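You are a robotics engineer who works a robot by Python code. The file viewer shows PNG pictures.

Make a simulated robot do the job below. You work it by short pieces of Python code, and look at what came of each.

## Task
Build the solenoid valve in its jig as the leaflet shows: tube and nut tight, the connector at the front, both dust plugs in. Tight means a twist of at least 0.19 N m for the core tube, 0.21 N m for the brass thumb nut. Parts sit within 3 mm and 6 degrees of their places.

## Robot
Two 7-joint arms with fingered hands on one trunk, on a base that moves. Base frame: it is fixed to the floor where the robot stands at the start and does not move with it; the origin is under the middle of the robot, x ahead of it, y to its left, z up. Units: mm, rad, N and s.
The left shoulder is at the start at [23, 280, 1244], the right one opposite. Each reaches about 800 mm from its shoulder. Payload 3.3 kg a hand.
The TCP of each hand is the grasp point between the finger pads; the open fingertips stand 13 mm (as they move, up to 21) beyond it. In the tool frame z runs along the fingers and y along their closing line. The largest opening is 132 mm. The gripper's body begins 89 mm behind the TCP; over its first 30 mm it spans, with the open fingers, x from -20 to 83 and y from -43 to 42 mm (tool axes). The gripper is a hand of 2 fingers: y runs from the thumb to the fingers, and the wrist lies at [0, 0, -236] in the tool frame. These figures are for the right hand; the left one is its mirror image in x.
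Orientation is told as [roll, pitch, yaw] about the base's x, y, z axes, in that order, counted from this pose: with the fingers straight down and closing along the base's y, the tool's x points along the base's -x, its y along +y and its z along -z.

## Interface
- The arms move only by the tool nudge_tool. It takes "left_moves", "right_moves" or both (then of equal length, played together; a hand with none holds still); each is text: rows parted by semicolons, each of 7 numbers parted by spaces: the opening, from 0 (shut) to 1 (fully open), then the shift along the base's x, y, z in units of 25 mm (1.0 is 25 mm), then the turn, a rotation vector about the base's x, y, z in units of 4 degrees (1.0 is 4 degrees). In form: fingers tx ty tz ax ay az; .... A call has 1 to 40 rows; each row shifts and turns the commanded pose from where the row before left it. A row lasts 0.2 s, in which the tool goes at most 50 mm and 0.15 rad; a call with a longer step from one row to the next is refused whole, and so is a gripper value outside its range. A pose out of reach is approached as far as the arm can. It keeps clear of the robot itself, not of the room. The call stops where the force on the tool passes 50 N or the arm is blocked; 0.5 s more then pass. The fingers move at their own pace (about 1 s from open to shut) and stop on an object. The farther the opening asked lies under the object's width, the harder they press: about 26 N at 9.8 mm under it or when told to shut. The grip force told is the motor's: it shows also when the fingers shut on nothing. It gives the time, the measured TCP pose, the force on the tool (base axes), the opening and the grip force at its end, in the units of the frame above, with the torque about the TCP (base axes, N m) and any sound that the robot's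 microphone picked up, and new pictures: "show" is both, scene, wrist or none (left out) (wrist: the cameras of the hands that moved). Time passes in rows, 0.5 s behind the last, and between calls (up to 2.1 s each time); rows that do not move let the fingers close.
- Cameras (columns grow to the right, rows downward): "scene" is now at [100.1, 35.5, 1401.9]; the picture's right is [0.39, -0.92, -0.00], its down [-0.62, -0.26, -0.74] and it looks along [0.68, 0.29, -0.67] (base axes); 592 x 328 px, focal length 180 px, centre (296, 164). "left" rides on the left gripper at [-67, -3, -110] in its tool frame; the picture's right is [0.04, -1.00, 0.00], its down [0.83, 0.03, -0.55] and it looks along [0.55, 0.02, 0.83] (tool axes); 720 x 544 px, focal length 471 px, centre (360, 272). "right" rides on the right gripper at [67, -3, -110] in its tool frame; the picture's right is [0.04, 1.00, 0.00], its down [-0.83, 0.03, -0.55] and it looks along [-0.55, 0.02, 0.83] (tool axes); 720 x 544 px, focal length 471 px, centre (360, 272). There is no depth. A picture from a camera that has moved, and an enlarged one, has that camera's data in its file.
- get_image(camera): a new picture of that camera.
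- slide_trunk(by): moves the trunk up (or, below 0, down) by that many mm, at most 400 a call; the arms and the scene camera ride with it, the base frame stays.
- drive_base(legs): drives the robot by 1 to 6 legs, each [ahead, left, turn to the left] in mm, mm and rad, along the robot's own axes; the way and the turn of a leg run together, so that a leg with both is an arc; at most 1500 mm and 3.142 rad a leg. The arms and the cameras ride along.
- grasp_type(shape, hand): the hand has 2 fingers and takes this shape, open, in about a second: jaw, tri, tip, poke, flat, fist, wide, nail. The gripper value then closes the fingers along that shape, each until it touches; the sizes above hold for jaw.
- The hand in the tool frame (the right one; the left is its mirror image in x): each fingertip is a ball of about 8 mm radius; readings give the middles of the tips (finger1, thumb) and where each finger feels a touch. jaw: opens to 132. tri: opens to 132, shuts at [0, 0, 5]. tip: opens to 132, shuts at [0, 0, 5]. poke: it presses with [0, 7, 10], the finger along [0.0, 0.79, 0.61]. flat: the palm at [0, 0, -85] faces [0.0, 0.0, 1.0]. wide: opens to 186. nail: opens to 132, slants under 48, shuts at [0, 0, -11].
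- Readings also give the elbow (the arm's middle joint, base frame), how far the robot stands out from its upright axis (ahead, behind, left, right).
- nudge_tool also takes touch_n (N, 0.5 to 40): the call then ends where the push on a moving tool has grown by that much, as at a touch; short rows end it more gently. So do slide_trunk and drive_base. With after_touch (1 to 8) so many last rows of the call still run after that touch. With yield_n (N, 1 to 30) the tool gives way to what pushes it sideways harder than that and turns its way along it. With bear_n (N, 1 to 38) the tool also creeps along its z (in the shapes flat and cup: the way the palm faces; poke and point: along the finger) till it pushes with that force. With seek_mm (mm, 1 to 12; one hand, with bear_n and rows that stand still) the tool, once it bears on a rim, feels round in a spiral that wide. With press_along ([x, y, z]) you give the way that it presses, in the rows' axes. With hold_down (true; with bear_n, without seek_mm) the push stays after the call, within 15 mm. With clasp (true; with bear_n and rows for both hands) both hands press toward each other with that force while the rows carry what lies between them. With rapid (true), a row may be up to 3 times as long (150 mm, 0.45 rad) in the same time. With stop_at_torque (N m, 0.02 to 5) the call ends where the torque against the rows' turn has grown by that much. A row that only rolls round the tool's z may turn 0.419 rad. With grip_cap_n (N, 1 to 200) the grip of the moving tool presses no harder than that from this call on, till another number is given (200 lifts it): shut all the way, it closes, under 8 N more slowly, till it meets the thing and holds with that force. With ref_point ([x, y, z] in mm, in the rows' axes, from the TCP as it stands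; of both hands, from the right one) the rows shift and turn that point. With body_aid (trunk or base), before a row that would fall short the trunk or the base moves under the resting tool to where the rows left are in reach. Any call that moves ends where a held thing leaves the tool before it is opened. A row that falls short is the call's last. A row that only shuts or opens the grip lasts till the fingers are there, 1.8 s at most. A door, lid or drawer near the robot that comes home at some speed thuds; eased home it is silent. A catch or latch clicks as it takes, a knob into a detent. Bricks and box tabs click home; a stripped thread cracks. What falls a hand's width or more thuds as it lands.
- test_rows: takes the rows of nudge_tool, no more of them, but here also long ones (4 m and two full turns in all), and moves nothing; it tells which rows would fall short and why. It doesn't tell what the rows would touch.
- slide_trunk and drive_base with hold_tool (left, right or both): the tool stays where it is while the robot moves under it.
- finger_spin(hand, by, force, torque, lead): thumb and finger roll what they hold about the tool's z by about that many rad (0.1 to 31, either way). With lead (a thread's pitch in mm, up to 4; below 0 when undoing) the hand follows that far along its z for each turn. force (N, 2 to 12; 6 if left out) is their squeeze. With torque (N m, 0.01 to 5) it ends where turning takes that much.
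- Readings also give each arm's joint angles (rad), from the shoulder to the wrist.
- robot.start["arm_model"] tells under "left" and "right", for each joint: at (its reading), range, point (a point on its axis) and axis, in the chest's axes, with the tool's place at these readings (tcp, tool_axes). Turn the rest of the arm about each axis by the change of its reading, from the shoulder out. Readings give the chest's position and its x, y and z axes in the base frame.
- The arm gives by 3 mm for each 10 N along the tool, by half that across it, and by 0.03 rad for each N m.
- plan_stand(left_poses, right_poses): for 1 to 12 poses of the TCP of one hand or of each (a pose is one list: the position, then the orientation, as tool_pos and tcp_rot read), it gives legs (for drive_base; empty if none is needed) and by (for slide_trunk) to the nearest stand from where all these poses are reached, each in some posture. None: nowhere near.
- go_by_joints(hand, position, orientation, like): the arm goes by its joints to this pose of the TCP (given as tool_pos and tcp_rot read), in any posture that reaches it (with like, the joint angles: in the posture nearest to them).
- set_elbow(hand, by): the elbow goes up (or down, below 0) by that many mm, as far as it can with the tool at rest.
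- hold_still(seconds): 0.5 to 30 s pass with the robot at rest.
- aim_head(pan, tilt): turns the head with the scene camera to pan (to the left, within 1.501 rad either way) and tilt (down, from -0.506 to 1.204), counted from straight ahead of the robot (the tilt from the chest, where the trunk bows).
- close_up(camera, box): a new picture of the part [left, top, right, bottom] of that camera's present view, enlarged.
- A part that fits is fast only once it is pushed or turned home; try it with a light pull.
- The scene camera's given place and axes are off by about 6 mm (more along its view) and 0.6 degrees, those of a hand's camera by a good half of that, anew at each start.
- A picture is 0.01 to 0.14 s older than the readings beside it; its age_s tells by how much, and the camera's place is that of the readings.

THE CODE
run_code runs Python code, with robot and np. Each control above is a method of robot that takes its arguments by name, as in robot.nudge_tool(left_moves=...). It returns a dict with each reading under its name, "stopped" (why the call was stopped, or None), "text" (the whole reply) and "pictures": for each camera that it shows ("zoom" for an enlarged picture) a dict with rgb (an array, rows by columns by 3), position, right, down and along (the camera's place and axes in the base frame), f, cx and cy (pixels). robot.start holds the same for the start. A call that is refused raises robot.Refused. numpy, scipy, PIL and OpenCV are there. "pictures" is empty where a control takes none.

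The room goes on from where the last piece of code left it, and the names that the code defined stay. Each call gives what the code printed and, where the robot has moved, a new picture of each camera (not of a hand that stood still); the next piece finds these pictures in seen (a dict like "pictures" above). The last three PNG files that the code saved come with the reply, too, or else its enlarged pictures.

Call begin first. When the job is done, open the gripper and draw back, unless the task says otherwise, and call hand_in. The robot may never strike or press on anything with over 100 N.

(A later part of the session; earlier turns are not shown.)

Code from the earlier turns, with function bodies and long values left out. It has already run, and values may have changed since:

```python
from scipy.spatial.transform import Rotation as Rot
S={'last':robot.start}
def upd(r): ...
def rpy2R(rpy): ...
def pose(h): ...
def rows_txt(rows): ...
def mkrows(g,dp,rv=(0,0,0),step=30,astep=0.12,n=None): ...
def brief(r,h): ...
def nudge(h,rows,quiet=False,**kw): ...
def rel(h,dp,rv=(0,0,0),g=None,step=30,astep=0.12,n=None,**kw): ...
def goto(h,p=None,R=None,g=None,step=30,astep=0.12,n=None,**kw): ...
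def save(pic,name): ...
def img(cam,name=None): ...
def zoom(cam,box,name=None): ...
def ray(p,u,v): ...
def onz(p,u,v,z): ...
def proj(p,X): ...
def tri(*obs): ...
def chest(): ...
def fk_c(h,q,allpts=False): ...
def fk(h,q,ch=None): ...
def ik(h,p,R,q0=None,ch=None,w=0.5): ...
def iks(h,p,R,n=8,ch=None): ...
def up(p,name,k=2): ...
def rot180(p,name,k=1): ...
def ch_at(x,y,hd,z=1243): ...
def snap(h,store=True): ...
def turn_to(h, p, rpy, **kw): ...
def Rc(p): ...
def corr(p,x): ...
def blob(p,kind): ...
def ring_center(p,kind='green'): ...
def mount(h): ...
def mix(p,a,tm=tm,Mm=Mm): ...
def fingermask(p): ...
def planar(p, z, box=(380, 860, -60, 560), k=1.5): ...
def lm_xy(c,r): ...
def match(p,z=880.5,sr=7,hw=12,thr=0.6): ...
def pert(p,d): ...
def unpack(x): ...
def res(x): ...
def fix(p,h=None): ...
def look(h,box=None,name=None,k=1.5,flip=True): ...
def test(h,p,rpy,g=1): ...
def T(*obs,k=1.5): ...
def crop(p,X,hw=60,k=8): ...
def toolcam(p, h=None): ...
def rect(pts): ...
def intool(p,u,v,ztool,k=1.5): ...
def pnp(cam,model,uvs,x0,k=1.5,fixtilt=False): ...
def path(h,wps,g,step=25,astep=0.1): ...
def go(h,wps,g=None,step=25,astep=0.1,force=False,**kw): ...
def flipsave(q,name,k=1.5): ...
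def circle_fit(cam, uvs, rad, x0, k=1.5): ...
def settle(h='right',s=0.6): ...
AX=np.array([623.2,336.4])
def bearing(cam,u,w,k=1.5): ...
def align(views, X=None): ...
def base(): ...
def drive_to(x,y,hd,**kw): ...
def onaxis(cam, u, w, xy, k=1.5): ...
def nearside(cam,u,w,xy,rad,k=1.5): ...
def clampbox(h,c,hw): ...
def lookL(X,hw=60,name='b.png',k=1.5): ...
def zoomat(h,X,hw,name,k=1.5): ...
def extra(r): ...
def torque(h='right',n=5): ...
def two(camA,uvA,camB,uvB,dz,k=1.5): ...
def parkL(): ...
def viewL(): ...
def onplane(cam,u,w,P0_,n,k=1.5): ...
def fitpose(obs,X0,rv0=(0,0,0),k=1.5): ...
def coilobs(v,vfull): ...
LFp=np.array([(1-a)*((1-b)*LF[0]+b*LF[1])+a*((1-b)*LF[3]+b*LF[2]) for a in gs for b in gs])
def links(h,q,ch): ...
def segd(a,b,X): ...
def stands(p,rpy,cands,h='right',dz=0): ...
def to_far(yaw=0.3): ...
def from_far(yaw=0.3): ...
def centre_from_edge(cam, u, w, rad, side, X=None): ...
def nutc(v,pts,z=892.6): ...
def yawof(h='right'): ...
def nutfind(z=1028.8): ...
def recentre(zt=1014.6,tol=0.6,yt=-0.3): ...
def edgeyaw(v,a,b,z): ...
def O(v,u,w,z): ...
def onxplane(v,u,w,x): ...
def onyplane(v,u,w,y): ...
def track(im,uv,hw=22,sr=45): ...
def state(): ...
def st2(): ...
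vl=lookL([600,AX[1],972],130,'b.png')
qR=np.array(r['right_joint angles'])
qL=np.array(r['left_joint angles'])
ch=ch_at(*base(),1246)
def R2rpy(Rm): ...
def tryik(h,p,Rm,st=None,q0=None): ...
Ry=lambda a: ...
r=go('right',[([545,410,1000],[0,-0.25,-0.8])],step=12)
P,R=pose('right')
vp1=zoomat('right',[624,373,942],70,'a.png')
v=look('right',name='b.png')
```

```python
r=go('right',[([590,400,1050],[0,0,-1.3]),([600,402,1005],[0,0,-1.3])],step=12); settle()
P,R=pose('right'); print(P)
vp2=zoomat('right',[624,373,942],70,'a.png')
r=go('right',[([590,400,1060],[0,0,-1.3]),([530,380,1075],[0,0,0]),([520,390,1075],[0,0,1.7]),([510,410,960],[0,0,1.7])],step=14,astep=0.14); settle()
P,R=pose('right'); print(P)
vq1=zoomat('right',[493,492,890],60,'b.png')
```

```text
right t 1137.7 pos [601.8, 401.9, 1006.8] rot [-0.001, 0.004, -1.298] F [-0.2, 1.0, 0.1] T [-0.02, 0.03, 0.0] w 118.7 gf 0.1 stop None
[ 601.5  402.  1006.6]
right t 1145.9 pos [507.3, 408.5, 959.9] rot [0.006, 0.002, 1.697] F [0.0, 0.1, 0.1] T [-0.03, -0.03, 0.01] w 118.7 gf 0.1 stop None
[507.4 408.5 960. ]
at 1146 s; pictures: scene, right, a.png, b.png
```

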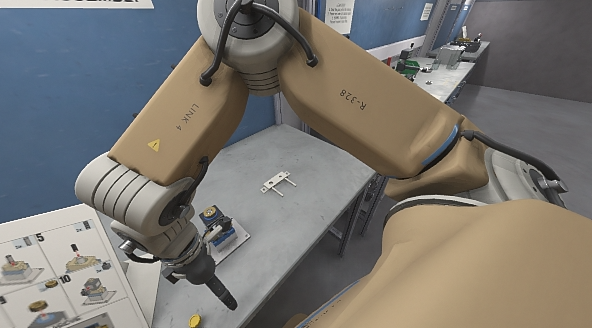

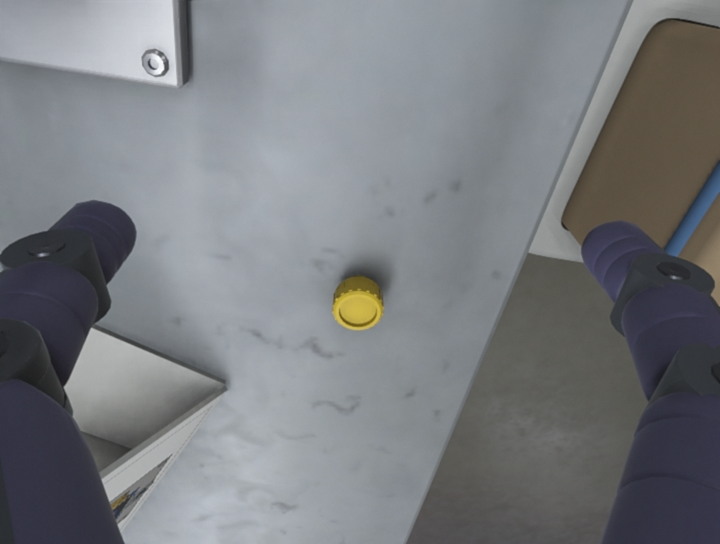

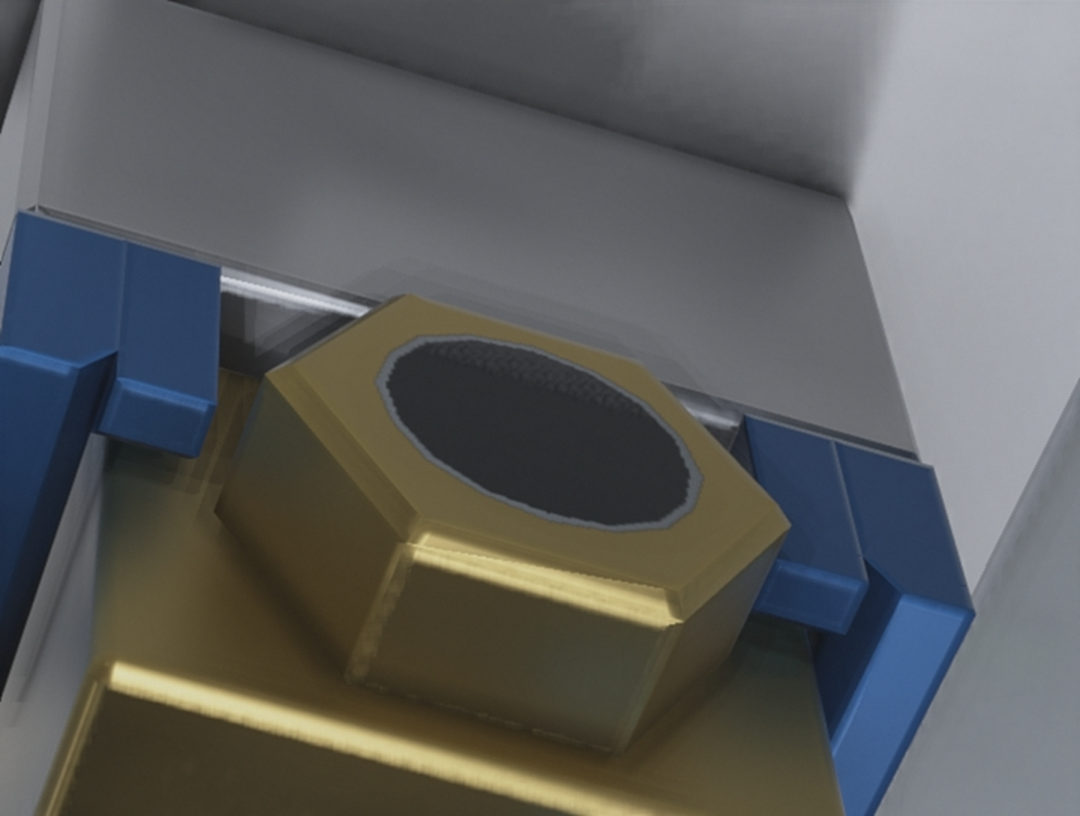

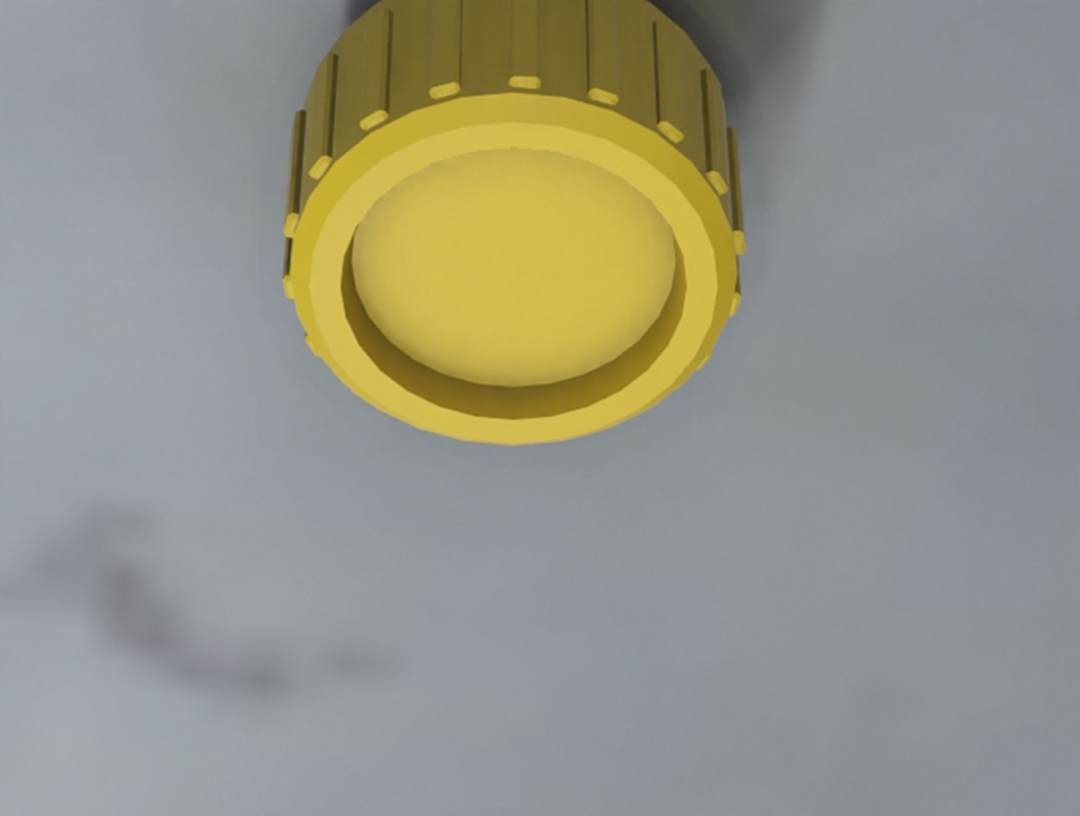

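```python
PORTL=T((vp1,535,408),(vp2,540,433)); print('port L',PORTL)
r=go('right',[([500,420,925],[0,-0.75,1.65])],step=10,astep=0.08); settle()
P,R=pose('right'); print(P)
vq2=zoomat('right',[494,484,890],55,'b.png')
```

```text
port L (array([624.191, 371.778, 941.189]), [0.64, 0.64])
right t 1149.5 pos [502.2, 420.6, 926.0] rot [0.002, -0.754, 1.641] F [-0.4, 0.4, -0.6] T [-0.02, 0.02, 0.0] w 118.7 gf 0.0 stop None
[502.1 420.7 926. ]
at 1150 s; pictures: scene, right, b.png
```

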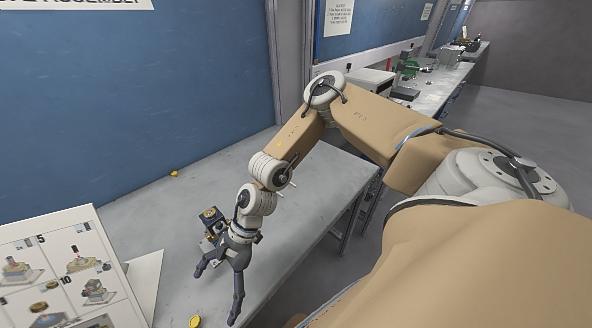

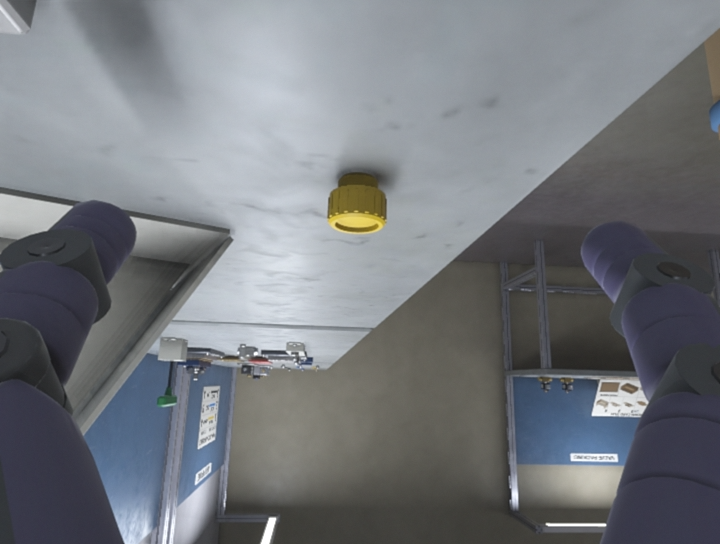

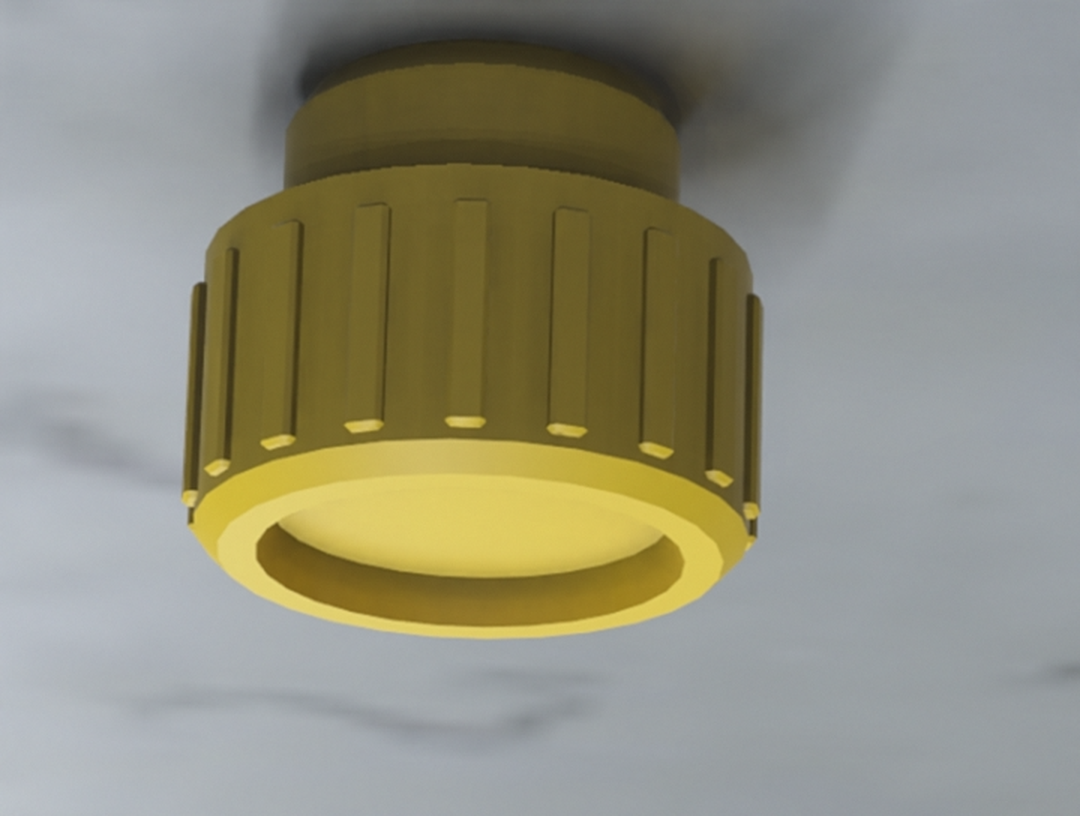

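```python
Q=T((vq1,514,283),(vq2,470,556)); print(Q); Q1=Q[0]
cam=vq2['position']; u=(Q1-cam)[:2]; u/=np.linalg.norm(u); u3=np.r_[u,0]
def onvert(v,uu,ww,pt,nrm):
    o,d=ray(v,uu/1.5,ww/1.5); return o+d*((pt-o)@nrm)/(d@nrm)
hd=np.linalg.norm(onvert(vq2,205,262,Q1,u3)-onvert(vq2,752,275,Q1,u3)); sd=np.linalg.norm(onvert(vq2,286,150,Q1,u3)-onvert(vq2,680,160,Q1,u3)); print('head',hd,'stem',sd)
print('head bottom',onvert(vq2,478,164,Q1-u3*hd/2,u3),'head chamfer',onvert(vq2,468,439,Q1-u3*hd/2,u3))
print('stem chamfer',onvert(vq2,482,63,Q1-u3*sd/2,u3),'stem bottom',onvert(vq2,483,40,Q1-u3*(sd/2-1),u3))
# left-hand poses; camera on the under side at the pick
for yaw in [2.0,2.4,2.8,3.14,3.6]:
    Rm=rpy2R([0,0.785,yaw]); tryik('left',[Q1[0],Q1[1],900],Rm); print('   z',Rm[:,2].round(2),'cam',(np.r_[Q1[:2],900]+Rm@[-67,-3,-110]).round())
for ph in [-0.5,-0.7,-0.9]:
    Rm=Ry(ph)@rpy2R([0,-0.785,np.pi/2]); print('z',Rm[:,2].round(2))
    Rm=Ry(ph)@rpy2R([0,-0.785,-np.pi/2]); tryik('left',[624,385,945],Rm); print('   z',Rm[:,2].round(2),'cam',(np.array([624,385,945])+Rm@[-67,-3,-110]).round())
```

```text
(array([497.397, 476.319, 899.263]), [0.26, 0.26])
head 22.388907374644084 stem 16.22573325655444
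head bottom [498.83  465.208 887.184] head chamfer [498.852 465.21  898.403]
stem chamfer [498.547 468.276 881.547] stem bottom [498.453 469.272 880.095]
left [np.float64(497.39678866804223), np.float64(476.3190446257626), 900] [0.   0.79 2.  ] q [ 1.36  0.64 -2.07  2.3  -0.22 -0.71 -0.12] err 0.0 mg 0.21 leaf [330, 228, 93] elbow [ 476.  868. 1179.] wrist [ 428.  628. 1067.]
   z [ 0.29 -0.64 -0.71] cam [448. 591. 930.]
left [np.float64(497.39678866804223), np.float64(476.3190446257626), 900] [0.   0.79 2.4 ] q [ 1.3   0.34 -1.96  2.37 -0.84 -1.25  0.82] err 0.0 mg 0.14 leaf [269, 258, 93] elbow [ 503.  787. 1156.] wrist [ 374.  589. 1067.]
   z [ 0.52 -0.48 -0.71] cam [407. 563. 930.]
left [np.float64(497.39678866804223), np.float64(476.3190446257626), 900] [0.   0.79 2.8 ] q [ 1.7  -0.4  -2.26  2.24 -1.47 -0.91  2.49] err 32.3 mg 0.0 leaf [253, 250, 79] elbow [ 491.  581. 1258.] wrist [ 376.  538. 1077.]
   z [ 0.67 -0.24 -0.71] cam [380. 521. 930.]
left [np.float64(497.39678866804223), np.float64(476.3190446257626), 900] [0.   0.79 3.14] q [ 1.74 -0.4  -2.16  2.11 -1.47 -0.63  2.62] err 59.6 mg 0.0 leaf [259, 246, 63] elbow [ 489.  579. 1270.] wrist [ 391.  503. 1090.]
   z [ 0.71 -0.   -0.71] cam [372. 480. 930.]
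left [np.float64(497.39678866804223), np.float64(476.3190446257626), 900] [ 0.    0.79 -2.68] q [ 1.78 -0.4  -2.09  1.95 -1.47 -0.29  2.83] err 88.0 mg 0.0 leaf [267, 235, 44] elbow [ 487.  578. 1284.] wrist [ 418.  470. 1107.]
   z [ 0.63  0.31 -0.71] cam [384. 424. 930.]
z [ 0.34  0.71 -0.62]
left [624, 385, 945] [ 0.66 -0.67 -2.02] q [ 0.94  0.36 -1.16  1.79 -0.8  -0.53  2.18] err 0.0 mg 0.67 leaf [267, 120, 62] elbow [ 467.  794. 1087.] wrist [ 544.  552. 1092.]
   z [ 0.34 -0.71 -0.62] cam [ 561.  415. 1053.]
z [ 0.46  0.71 -0.54]
left [624, 385, 945] [ 0.87 -0.57 -2.14] q [ 0.8   0.39 -1.16  1.88 -0.56 -0.68  1.85] err 0.0 mg 0.63 leaf [276, 133, 71] elbow [ 441.  803. 1058.] wrist [ 516.  552. 1073.]
   z [ 0.46 -0.71 -0.54] cam [ 541.  415. 1039.]
z [ 0.55  0.71 -0.44]
left [624, 385, 945] [ 1.06 -0.45 -2.23] q [ 0.68  0.41 -1.23  1.92 -0.19 -0.71  1.42] err 0.0 mg 0.59 leaf [289, 141, 76] elbow [ 414.  809. 1034.] wrist [ 493.  552. 1049.]
   z [ 0.55 -0.71 -0.44] cam [ 524.  415. 1020.]
at 1150 s; pictures: none, as the robot has not moved
```

```python
r=go('right',[([485,415,935],[0,-0.75,1.55]),([462,385,935],[0,-0.75,1.25])],g=0.7,step=8,astep=0.08)
RP=rpy2R([0,0.785,1.95]); zt_=RP[:,2]
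ballT=np.array([Q1[0],Q1[1],895.0]); TP=ballT-4.5*zt_
r=go('left',[([470,640,1090],[0,0.3,2.5]),(TP-90*zt_,RP),(TP-30*zt_,RP)],g=0.34,step=16,astep=0.1); settle()
print(pose('left')[0],TP-30*zt_)
vr=zoomat('right',[497,480,900],110,'a.png')
vl=lookL([497,476,895],130,'b.png')
```

```text
right t 1152.6 pos [461.6, 384.8, 935.9] rot [0.003, -0.747, 1.249] F [0.1, -0.2, -0.3] T [0.03, -0.02, -0.01] w 89.0 gf 0.0 stop None
NOT MOVED: left hand would fall short: row 6, 7, 8, 9, 10, 11, 12, 13, 14, 15, 16, 17, 18 (row 6: joint 1, 4 at its end (1 is at the shoulder); short by 15.0 mm and 0.105 rad; another posture of the arm reaches the last pose; with body_aid the robot looks for a place from which the rows are in reach)
left fingertips at the last pose, as now bent (base frame): [[431.0, 473.0, 916.0], [544.0, 519.0, 916.0]]
[ 500.5  701.5 1159.6] [488.37  498.972 919.405]
at 1153 s; pictures: scene, right, a.png, b.png
```

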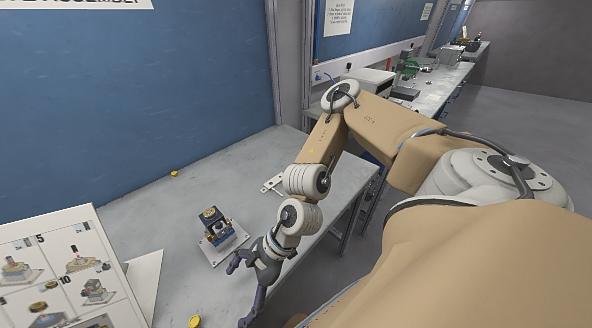

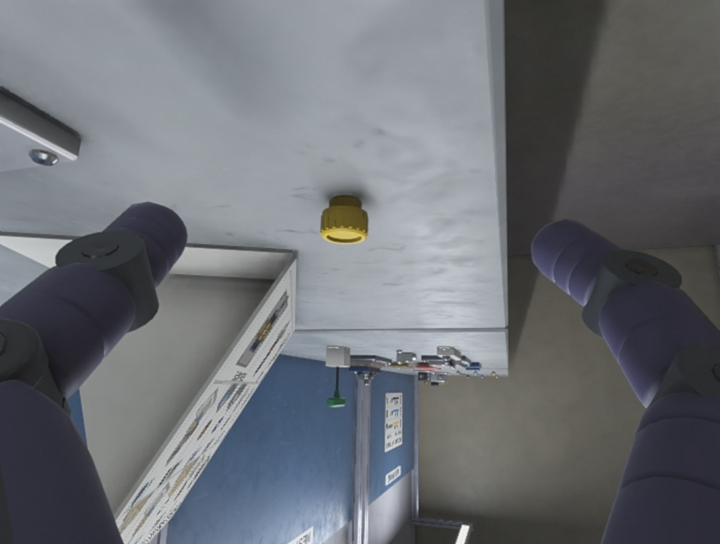

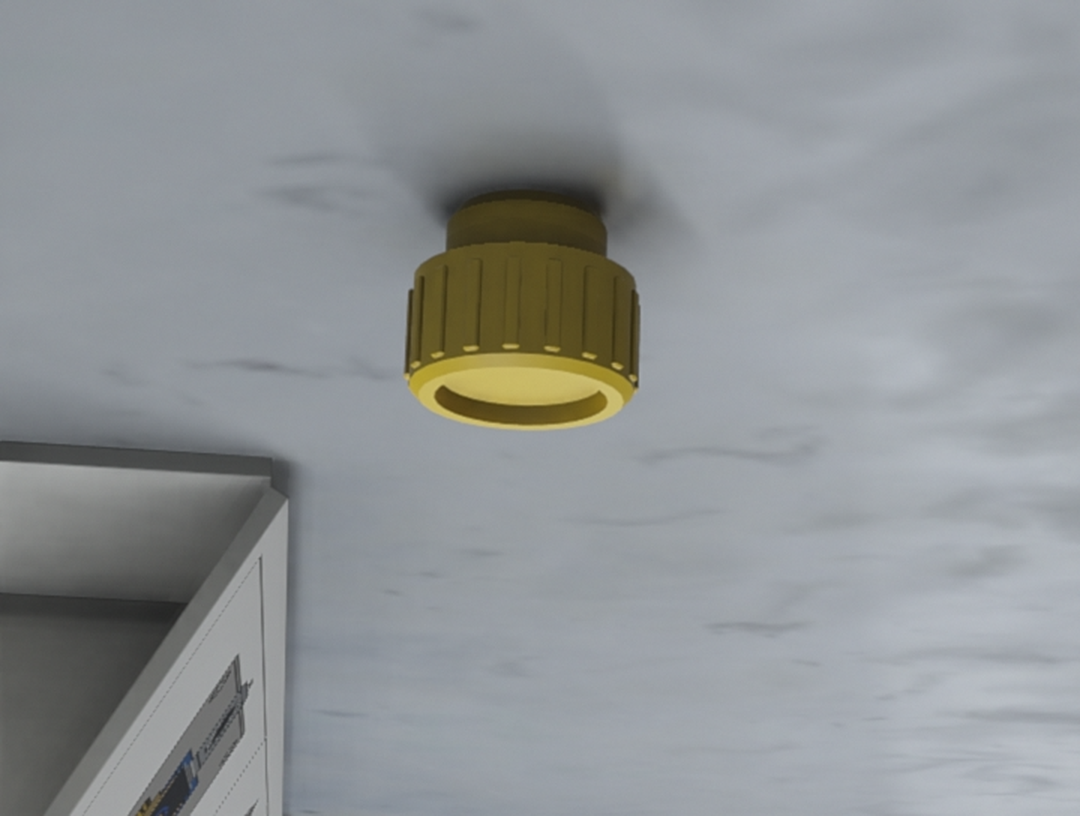

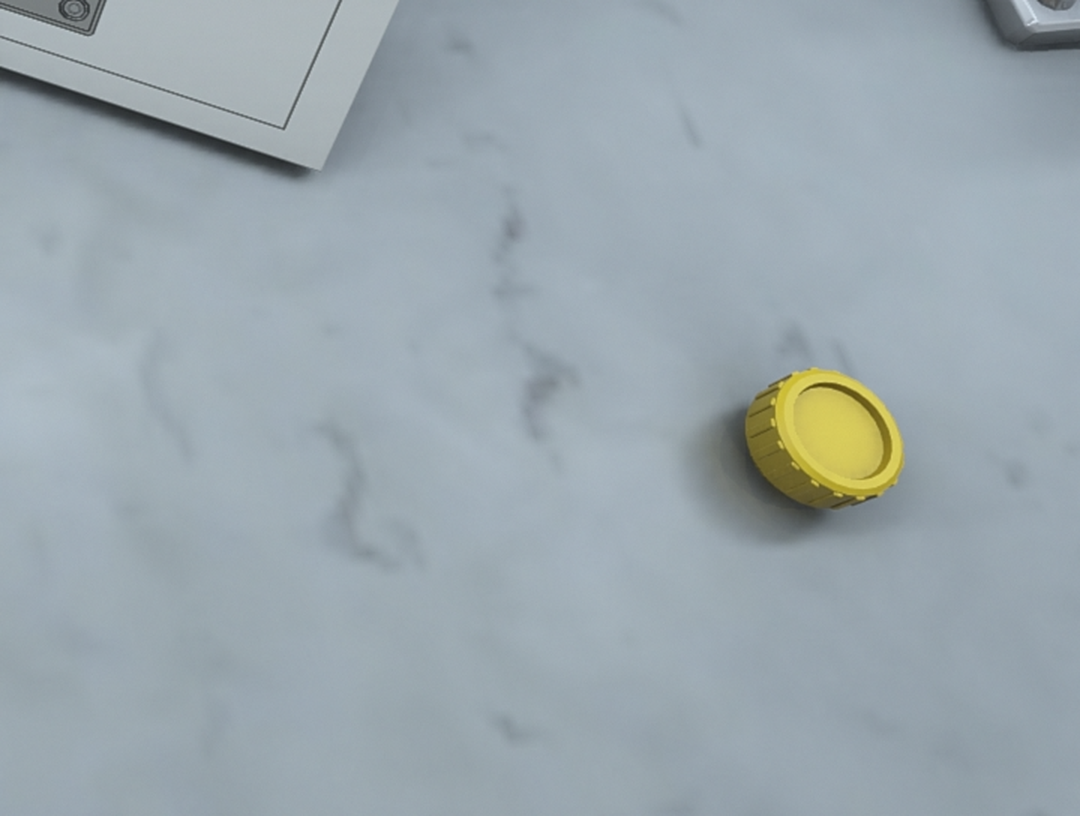

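```python
r=go('left',[([520,560,1090],[0,0.15,2.7]),([512,500,1000],[0,0.48,2.25]),(TP-35*zt_+[0,0,10],RP)],g=0.34,step=16,astep=0.08); settle()
print(pose('left')[0],TP-35*zt_+[0,0,10])
vr=zoomat('right',[497,480,905],130,'a.png')
vl=lookL([497,476,900],150,'b.png')
```

```text
left t 1158.3 pos [485.9, 502.0, 933.0] rot [0.007, 0.786, 1.959] F [0.1, 0.1, -0.7] T [-0.01, 0.01, -0.01] w 44.3 gf 0.1 stop None
[485.9 501.6 933.1] [487.061 502.255 932.942]
at 1159 s; pictures: scene, left, a.png, b.png
```

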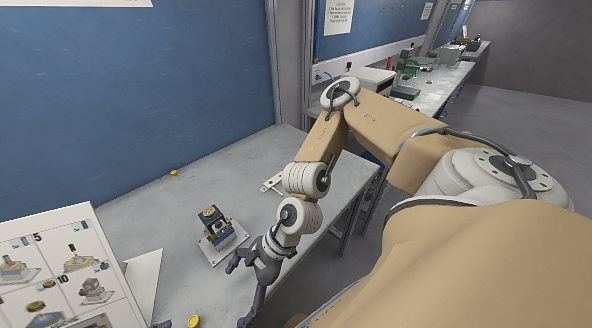

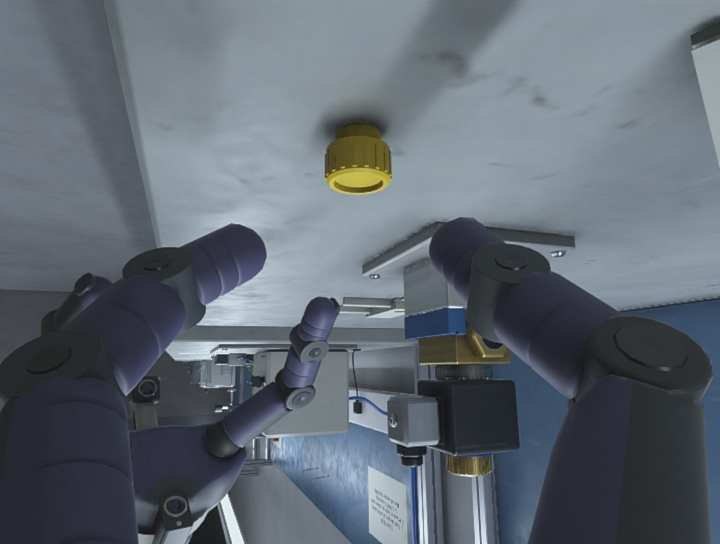

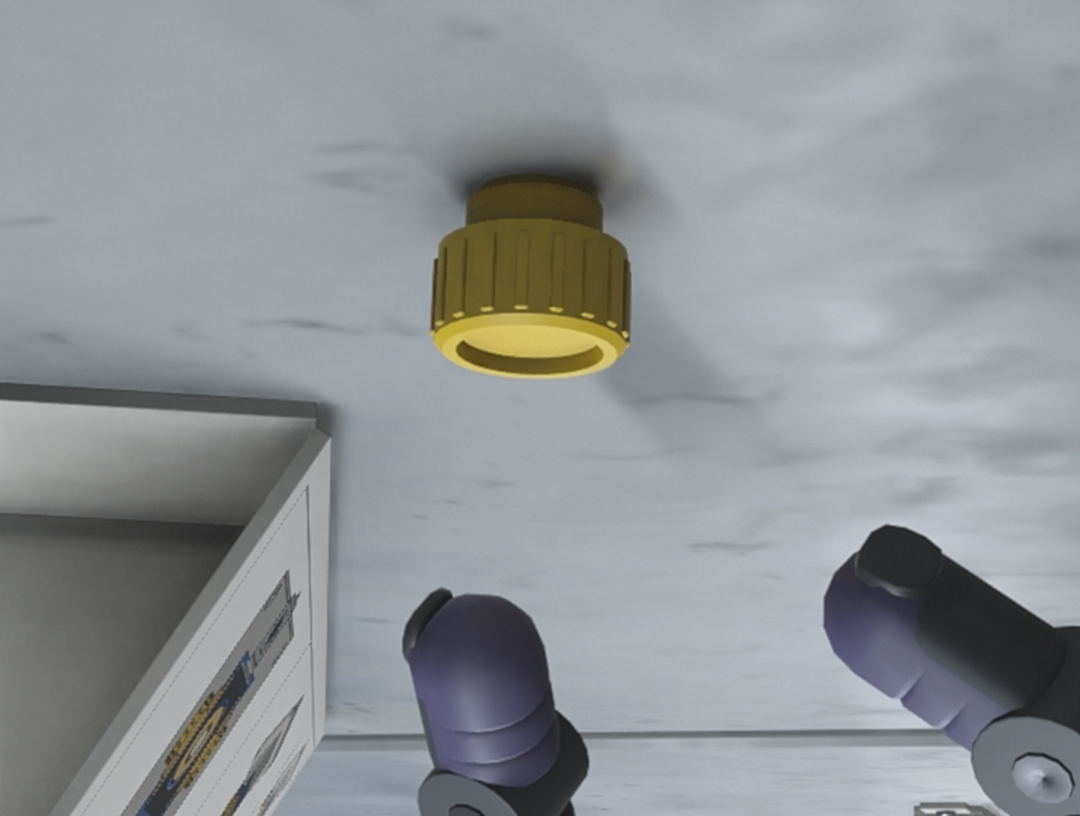

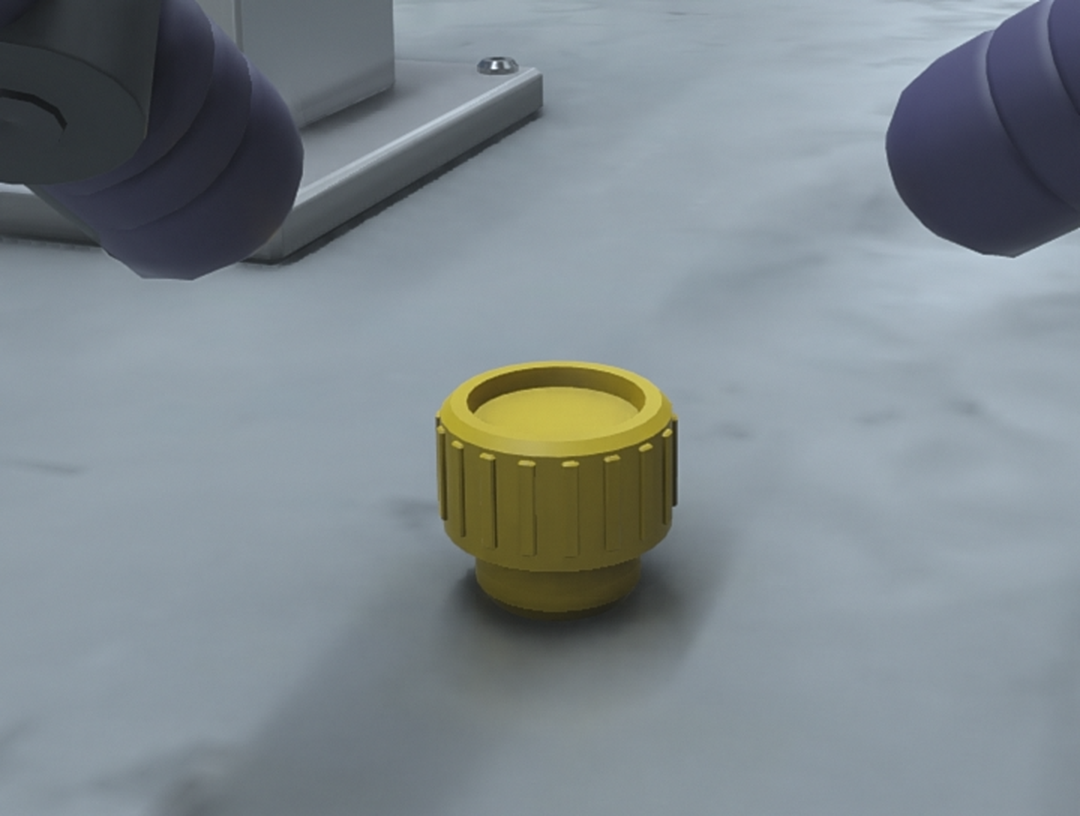

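```python
r=go('left',[(TP+[0,0,3]-4*zt_,RP),(TP,RP)],step=7,touch_n=3); r=settle()
PL,RL=pose('left'); print(PL,TP,r['left_fingertips'])
vr=zoomat('right',[497,478,897],110,'a.png')
vl=lookL([497,476,900],130,'b.png')
tips=[PL+RL@np.array(t_) for t_ in r['left_fingertips']]; print(tips,np.mean(tips,0)); print([proj(vr,t_)*1.5 for t_ in tips],proj(vr,Q1)*1.5)
```

```text
left t 1161.2 pos [495.4, 478.9, 897.3] rot [-0.002, 0.783, 1.952] F [0.2, -1.2, 0.5] T [0.04, -0.03, 0.02] w 44.3 gf 0.0 stop None
[495.4 478.6 897. ] [496.219 479.274 898.183] [[-0.4, 29.7, 5.7], [0.0, -30.6, 5.0]]
[array([469.235, 464.064, 892.657]), array([525.112, 486.732, 893.478])] [497.174 475.398 893.067]
[array([787.696, 298.531]), array([320.293, 421.036])] [533.721 427.481]
at 1162 s; pictures: scene, left, a.png, b.png
```

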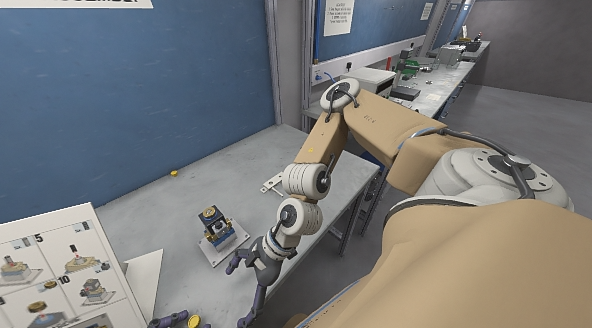

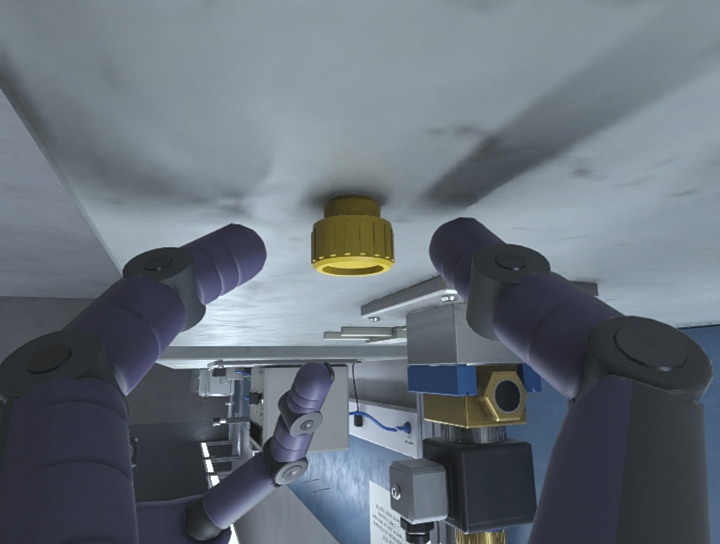

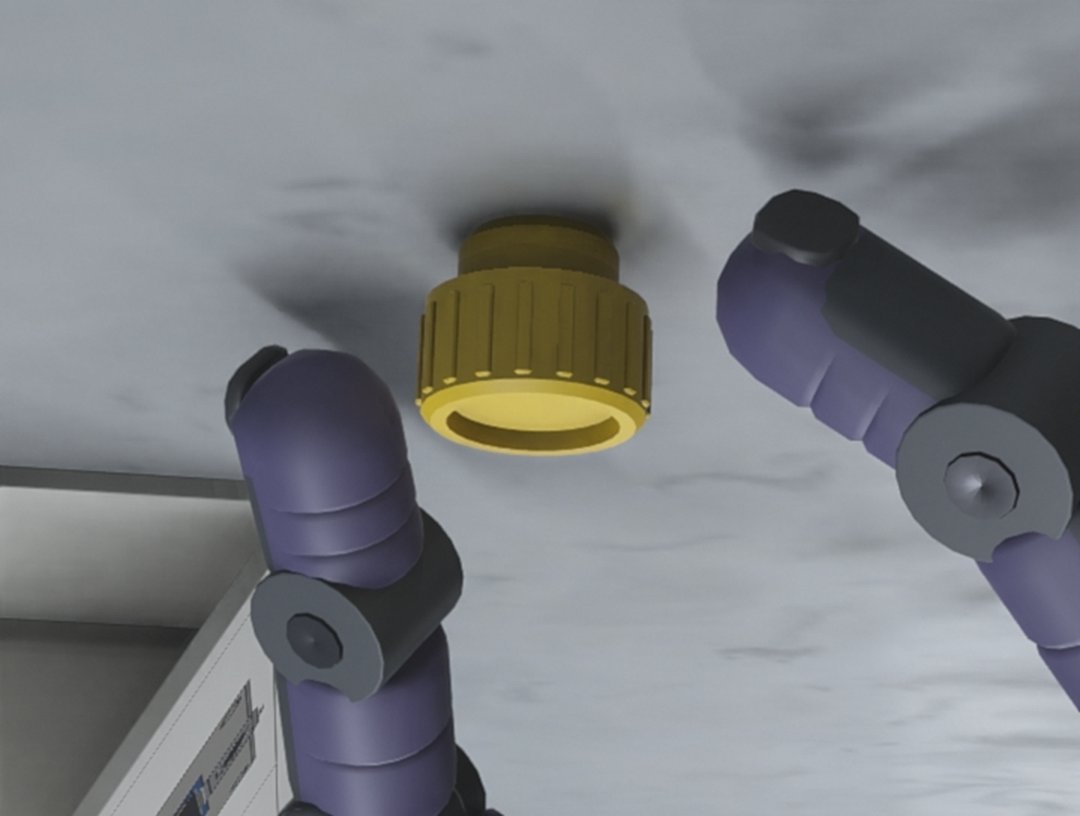

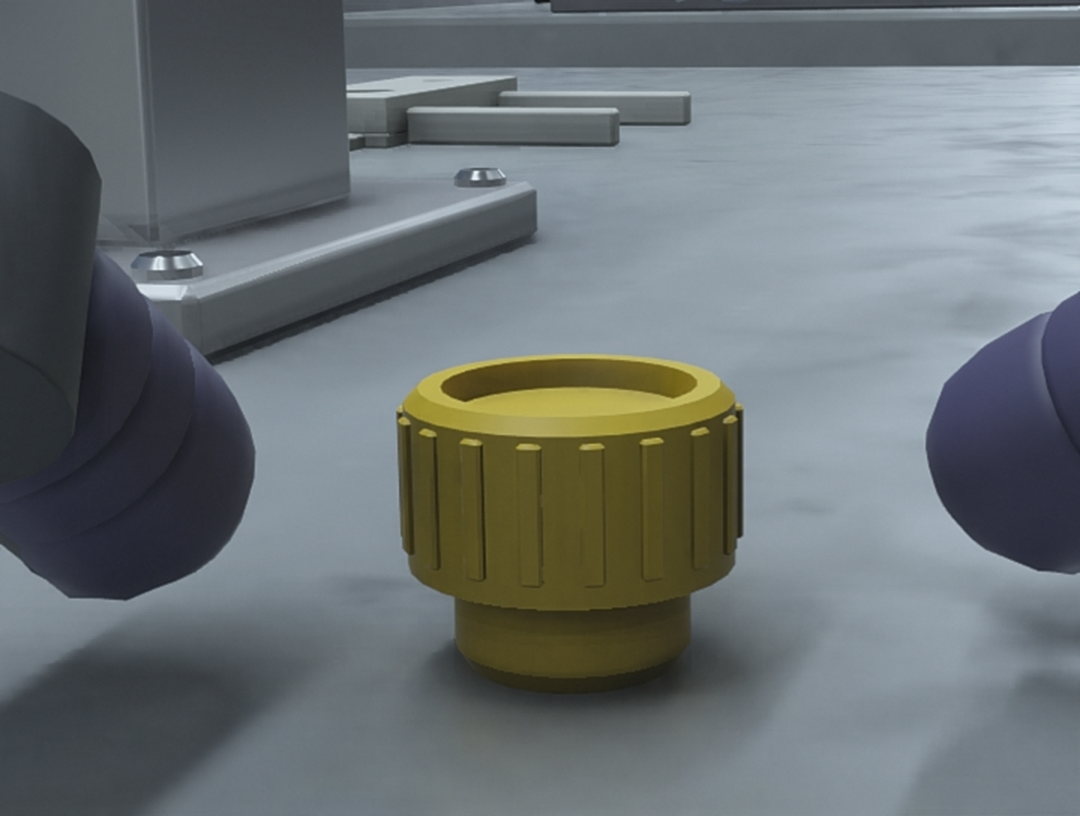

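```python
r=rel('left',[1.0,0.8,0.2],n=2); settle()
r=nudge('left',[[0.2,0,0,0,0,0,0]],grip_cap_n=4); settle()
vl0=lookL([497,476,900],130,'c.png')
r=nudge('left',[[0,0,0,0,0,0,0]],grip_cap_n=4)
r=nudge('left',[[0,0,0,0,0,0,0]]*4,grip_cap_n=15); r=settle()
PLg,RLg=pose('left'); print(PLg,r['left_fingertips'],r.get('left_touch'))
vr=zoomat('right',[497,478,897],110,'a.png')
vl=lookL([497,476,900],130,'b.png')
```

```text
left t 1163.0 pos [497.1, 480.6, 896.7] rot [-0.001, 0.783, 1.952] F [-0.5, 0.4, 0.1] T [-0.02, 0.01, 0.0] w 44.3 gf 0.0 stop None
left t 1164.8 pos [497.1, 480.7, 896.6] rot [-0.001, 0.783, 1.952] F [0.2, 0.5, 0.6] T [0.03, 0.07, -0.02] w 25.2 gf 0.0 stop None
left t 1166.3 pos [497.1, 480.7, 896.6] rot [-0.001, 0.783, 1.952] F [0.4, 0.0, 0.0] T [-0.01, -0.02, -0.04] w 17.5 gf 3.8 stop None
left t 1167.2 pos [497.1, 480.7, 896.6] rot [-0.001, 0.783, 1.952] F [0.3, 0.2, 0.8] T [-0.02, -0.01, 0.0] w 17.5 gf 14.5 stop None
[497.1 480.7 896.6] [[-0.4, 17.3, 4.2], [-0.3, -15.8, 4.6]] [[0.5, 11.7, 5.0], [-0.3, -10.8, 4.4]]
at 1168 s; pictures: scene, left, c.png, a.png, b.png
```

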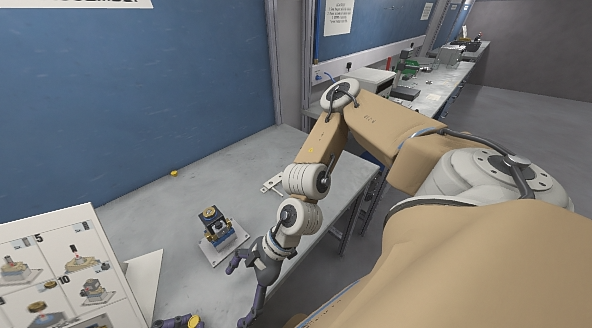

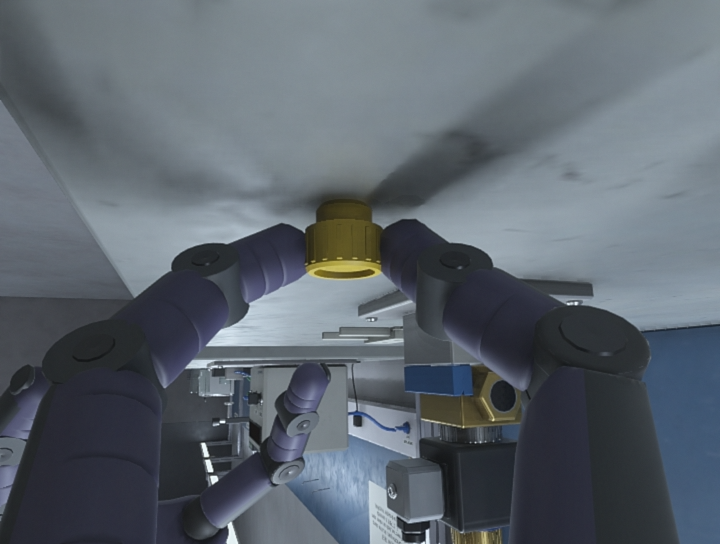

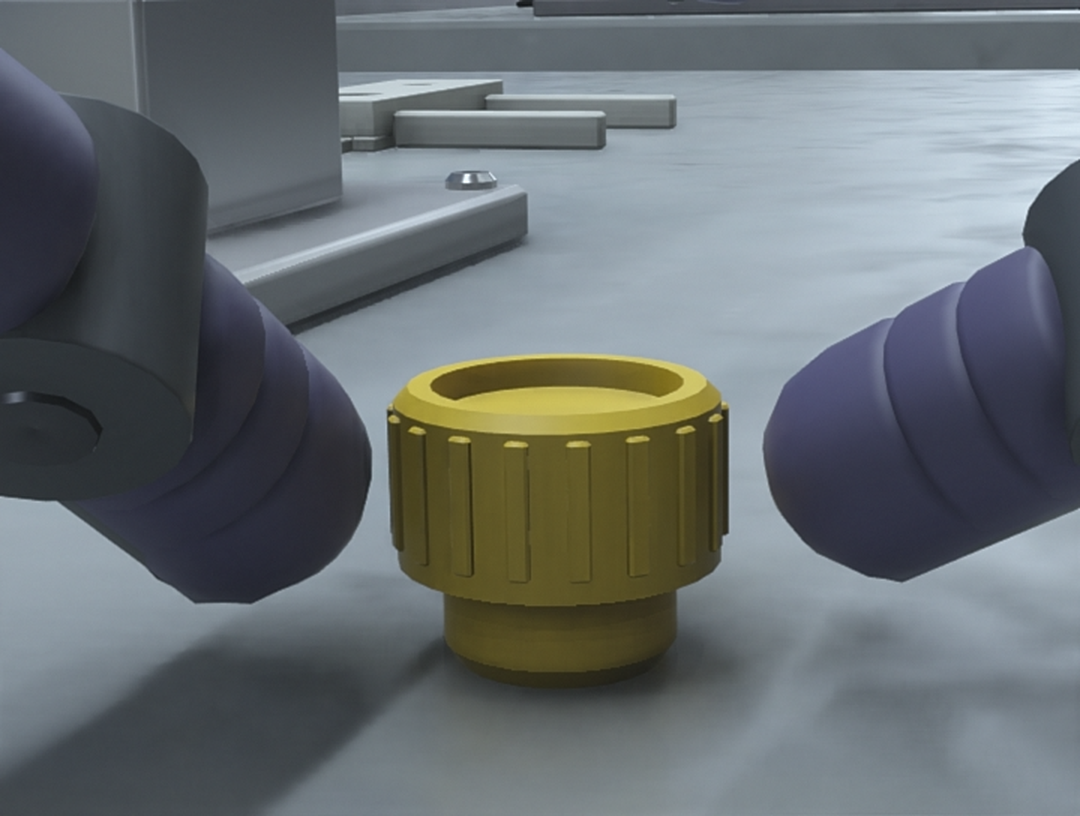

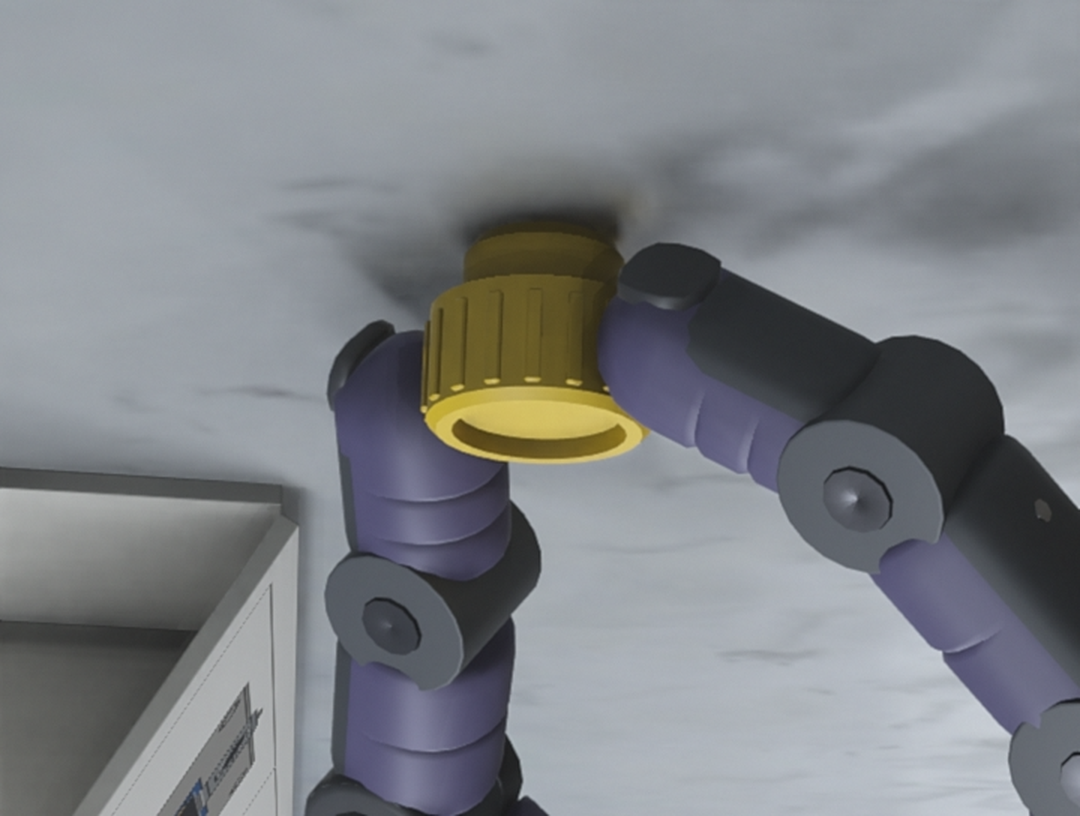

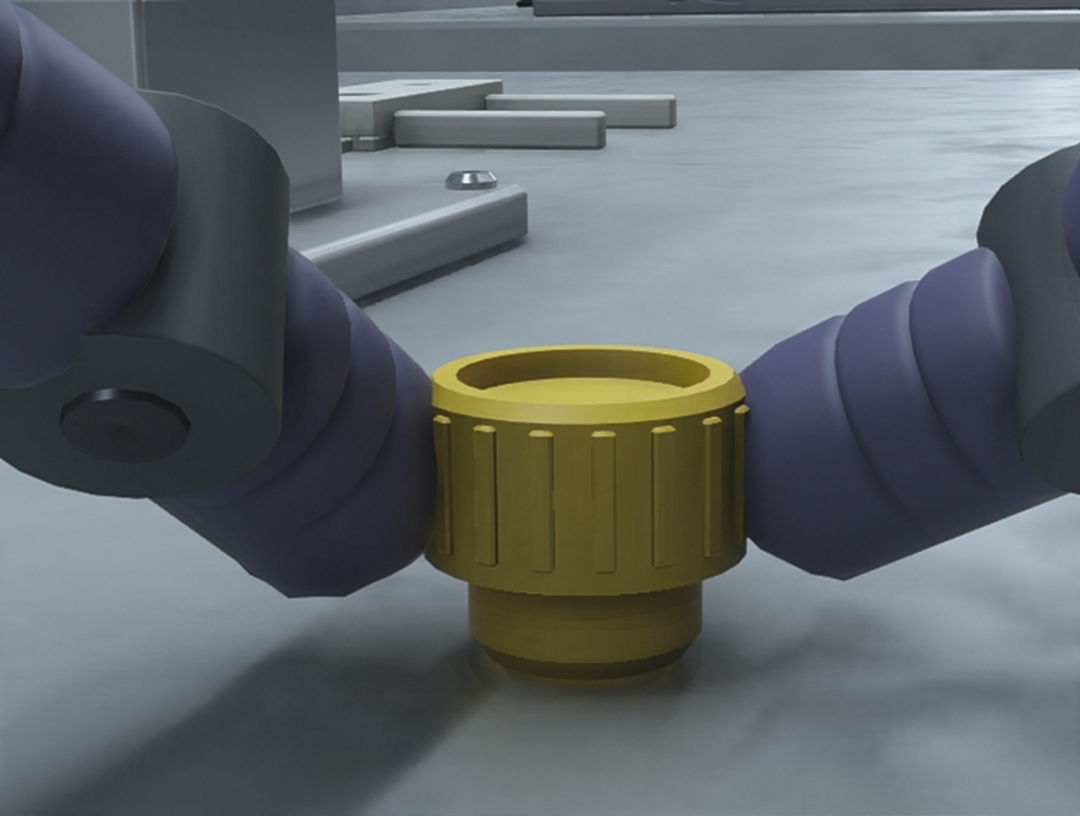

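```python
top=Q1+np.array([-1.4,-1.2,0.55]); PT=RLg.T@(top-PLg); AXT=RLg.T@np.array([0,0,-1.0]); TIPT=PT+19.4*AXT
print('plug top, axis, tip in tool',PT,AXT,TIPT)
plugref=vl
r=rel('left',[0,0,40],step=8); settle()
vl=lookL(pose('left')[0],130,'b.png')
r=go('right',[([470,330,1000],[0,-0.5,1.25]),([520,250,1075],[0,0,1.6]),([580,270,1075],[0,0,2.8]),([645,325,1065],[0,0,3.9])],g=0.3,step=16,astep=0.12)
from scipy.spatial.transform import Slerp
RI=Ry(-0.7)@rpy2R([0,-0.785,-np.pi/2]); print('stem dir',RI@AXT)
PL,RL=pose('left'); rv=Rot.from_matrix(RI@RL.T).as_rotvec(); print(rv,np.linalg.norm(rv))
q=np.array(S['last']['left_joint angles'])
for a in np.linspace(0,1,7):
    Rm=Rot.from_rotvec(rv*a).as_matrix()@RL; p_=np.array([520,450,990.])
    q=tryik('left',p_,Rm,q0=q); c_=p_+Rm@[-67,-3,-110]; print('     cam',c_.round(),'leaf',np.linalg.norm(LFp-c_,axis=1).min().round())
```

```text
plug top, axis, tip in tool [5.647 3.101 1.084] [-0.705  0.001  0.709] [-8.038  3.115 14.835]
left t 1169.3 pos [496.8, 481.0, 937.1] rot [-0.001, 0.783, 1.952] F [0.6, -1.0, -0.4] T [0.0, 0.01, -0.02] w 17.5 gf 15.5 stop None
NOT MOVED: right hand would fall short: row 5 (row 5: joint 3, 4 at its end (1 is at the shoulder); short by 15.0 mm and 0.035 rad; another posture of the arm reaches the last pose; with body_aid the robot looks for a place from which the rows are in reach)
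right fingertips at the last pose, as now bent (base frame): [[682.0, 286.0, 1059.0], [606.0, 365.0, 1060.0]]
stem dir [ 0.002 -1.    -0.002]
[-0.938  1.557  1.562] 2.3970680228731753
left [520. 450. 990.] [-0.    0.78  1.95] q [ 1.44  0.57 -1.58  2.35 -0.86 -0.53  0.35] err 0.0 mg 0.16 leaf [324, 239, 114] elbow [ 493.  848. 1210.] wrist [ 458.  605. 1157.]
     cam [ 476.  567. 1021.] leaf 146.0
left [520. 450. 990.] [0.42 0.75 2.51] q [ 1.32  0.63 -1.5   2.35 -0.82 -0.53  0.62] err 0.0 mg 0.16 leaf [328, 238, 114] elbow [ 480.  864. 1184.] wrist [ 458.  614. 1149.]
     cam [ 454.  557. 1017.] leaf 161.0
left [520. 450. 990.] [0.73 0.57 2.96] q [ 1.2   0.68 -1.42  2.36 -0.78 -0.56  0.89] err 0.0 mg 0.15 leaf [332, 239, 114] elbow [ 464.  875. 1158.] wrist [ 455.  622. 1139.]
     cam [ 436.  542. 1021.] leaf 177.0
left [520. 450. 990.] [ 0.9   0.31 -2.98] q [ 1.07  0.7  -1.35  2.38 -0.74 -0.61  1.18] err 0.0 mg 0.13 leaf [336, 243, 114] elbow [ 449.  882. 1135.] wrist [ 446.  626. 1129.]
     cam [ 423.  524. 1032.] leaf 193.0
left [520. 450. 990.] [ 0.98  0.02 -2.71] q [ 0.97  0.71 -1.3   2.41 -0.7  -0.69  1.48] err 0.0 mg 0.11 leaf [337, 248, 114] elbow [ 436.  885. 1116.] wrist [ 436.  627. 1122.]
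     cam [ 419.  506. 1048.] leaf 204.0
left [520. 450. 990.] [ 0.97 -0.28 -2.45] q [ 0.91  0.7  -1.29  2.43 -0.66 -0.79  1.82] err 0.0 mg 0.08 leaf [336, 255, 115] elbow [ 430.  882. 1104.] wrist [ 424.  624. 1118.]
     cam [ 424.  491. 1066.] leaf 209.0
left [520. 450. 990.] [ 0.87 -0.57 -2.14] q [ 0.95  0.68 -1.36  2.45 -0.61 -0.91  2.23] err 0.0 mg 0.06 leaf [330, 261, 115] elbow [ 436.  876. 1106.] wrist [ 412.  617. 1118.]
     cam [ 437.  480. 1084.] leaf 207.0
at 1170 s; pictures: scene, left, b.png
```

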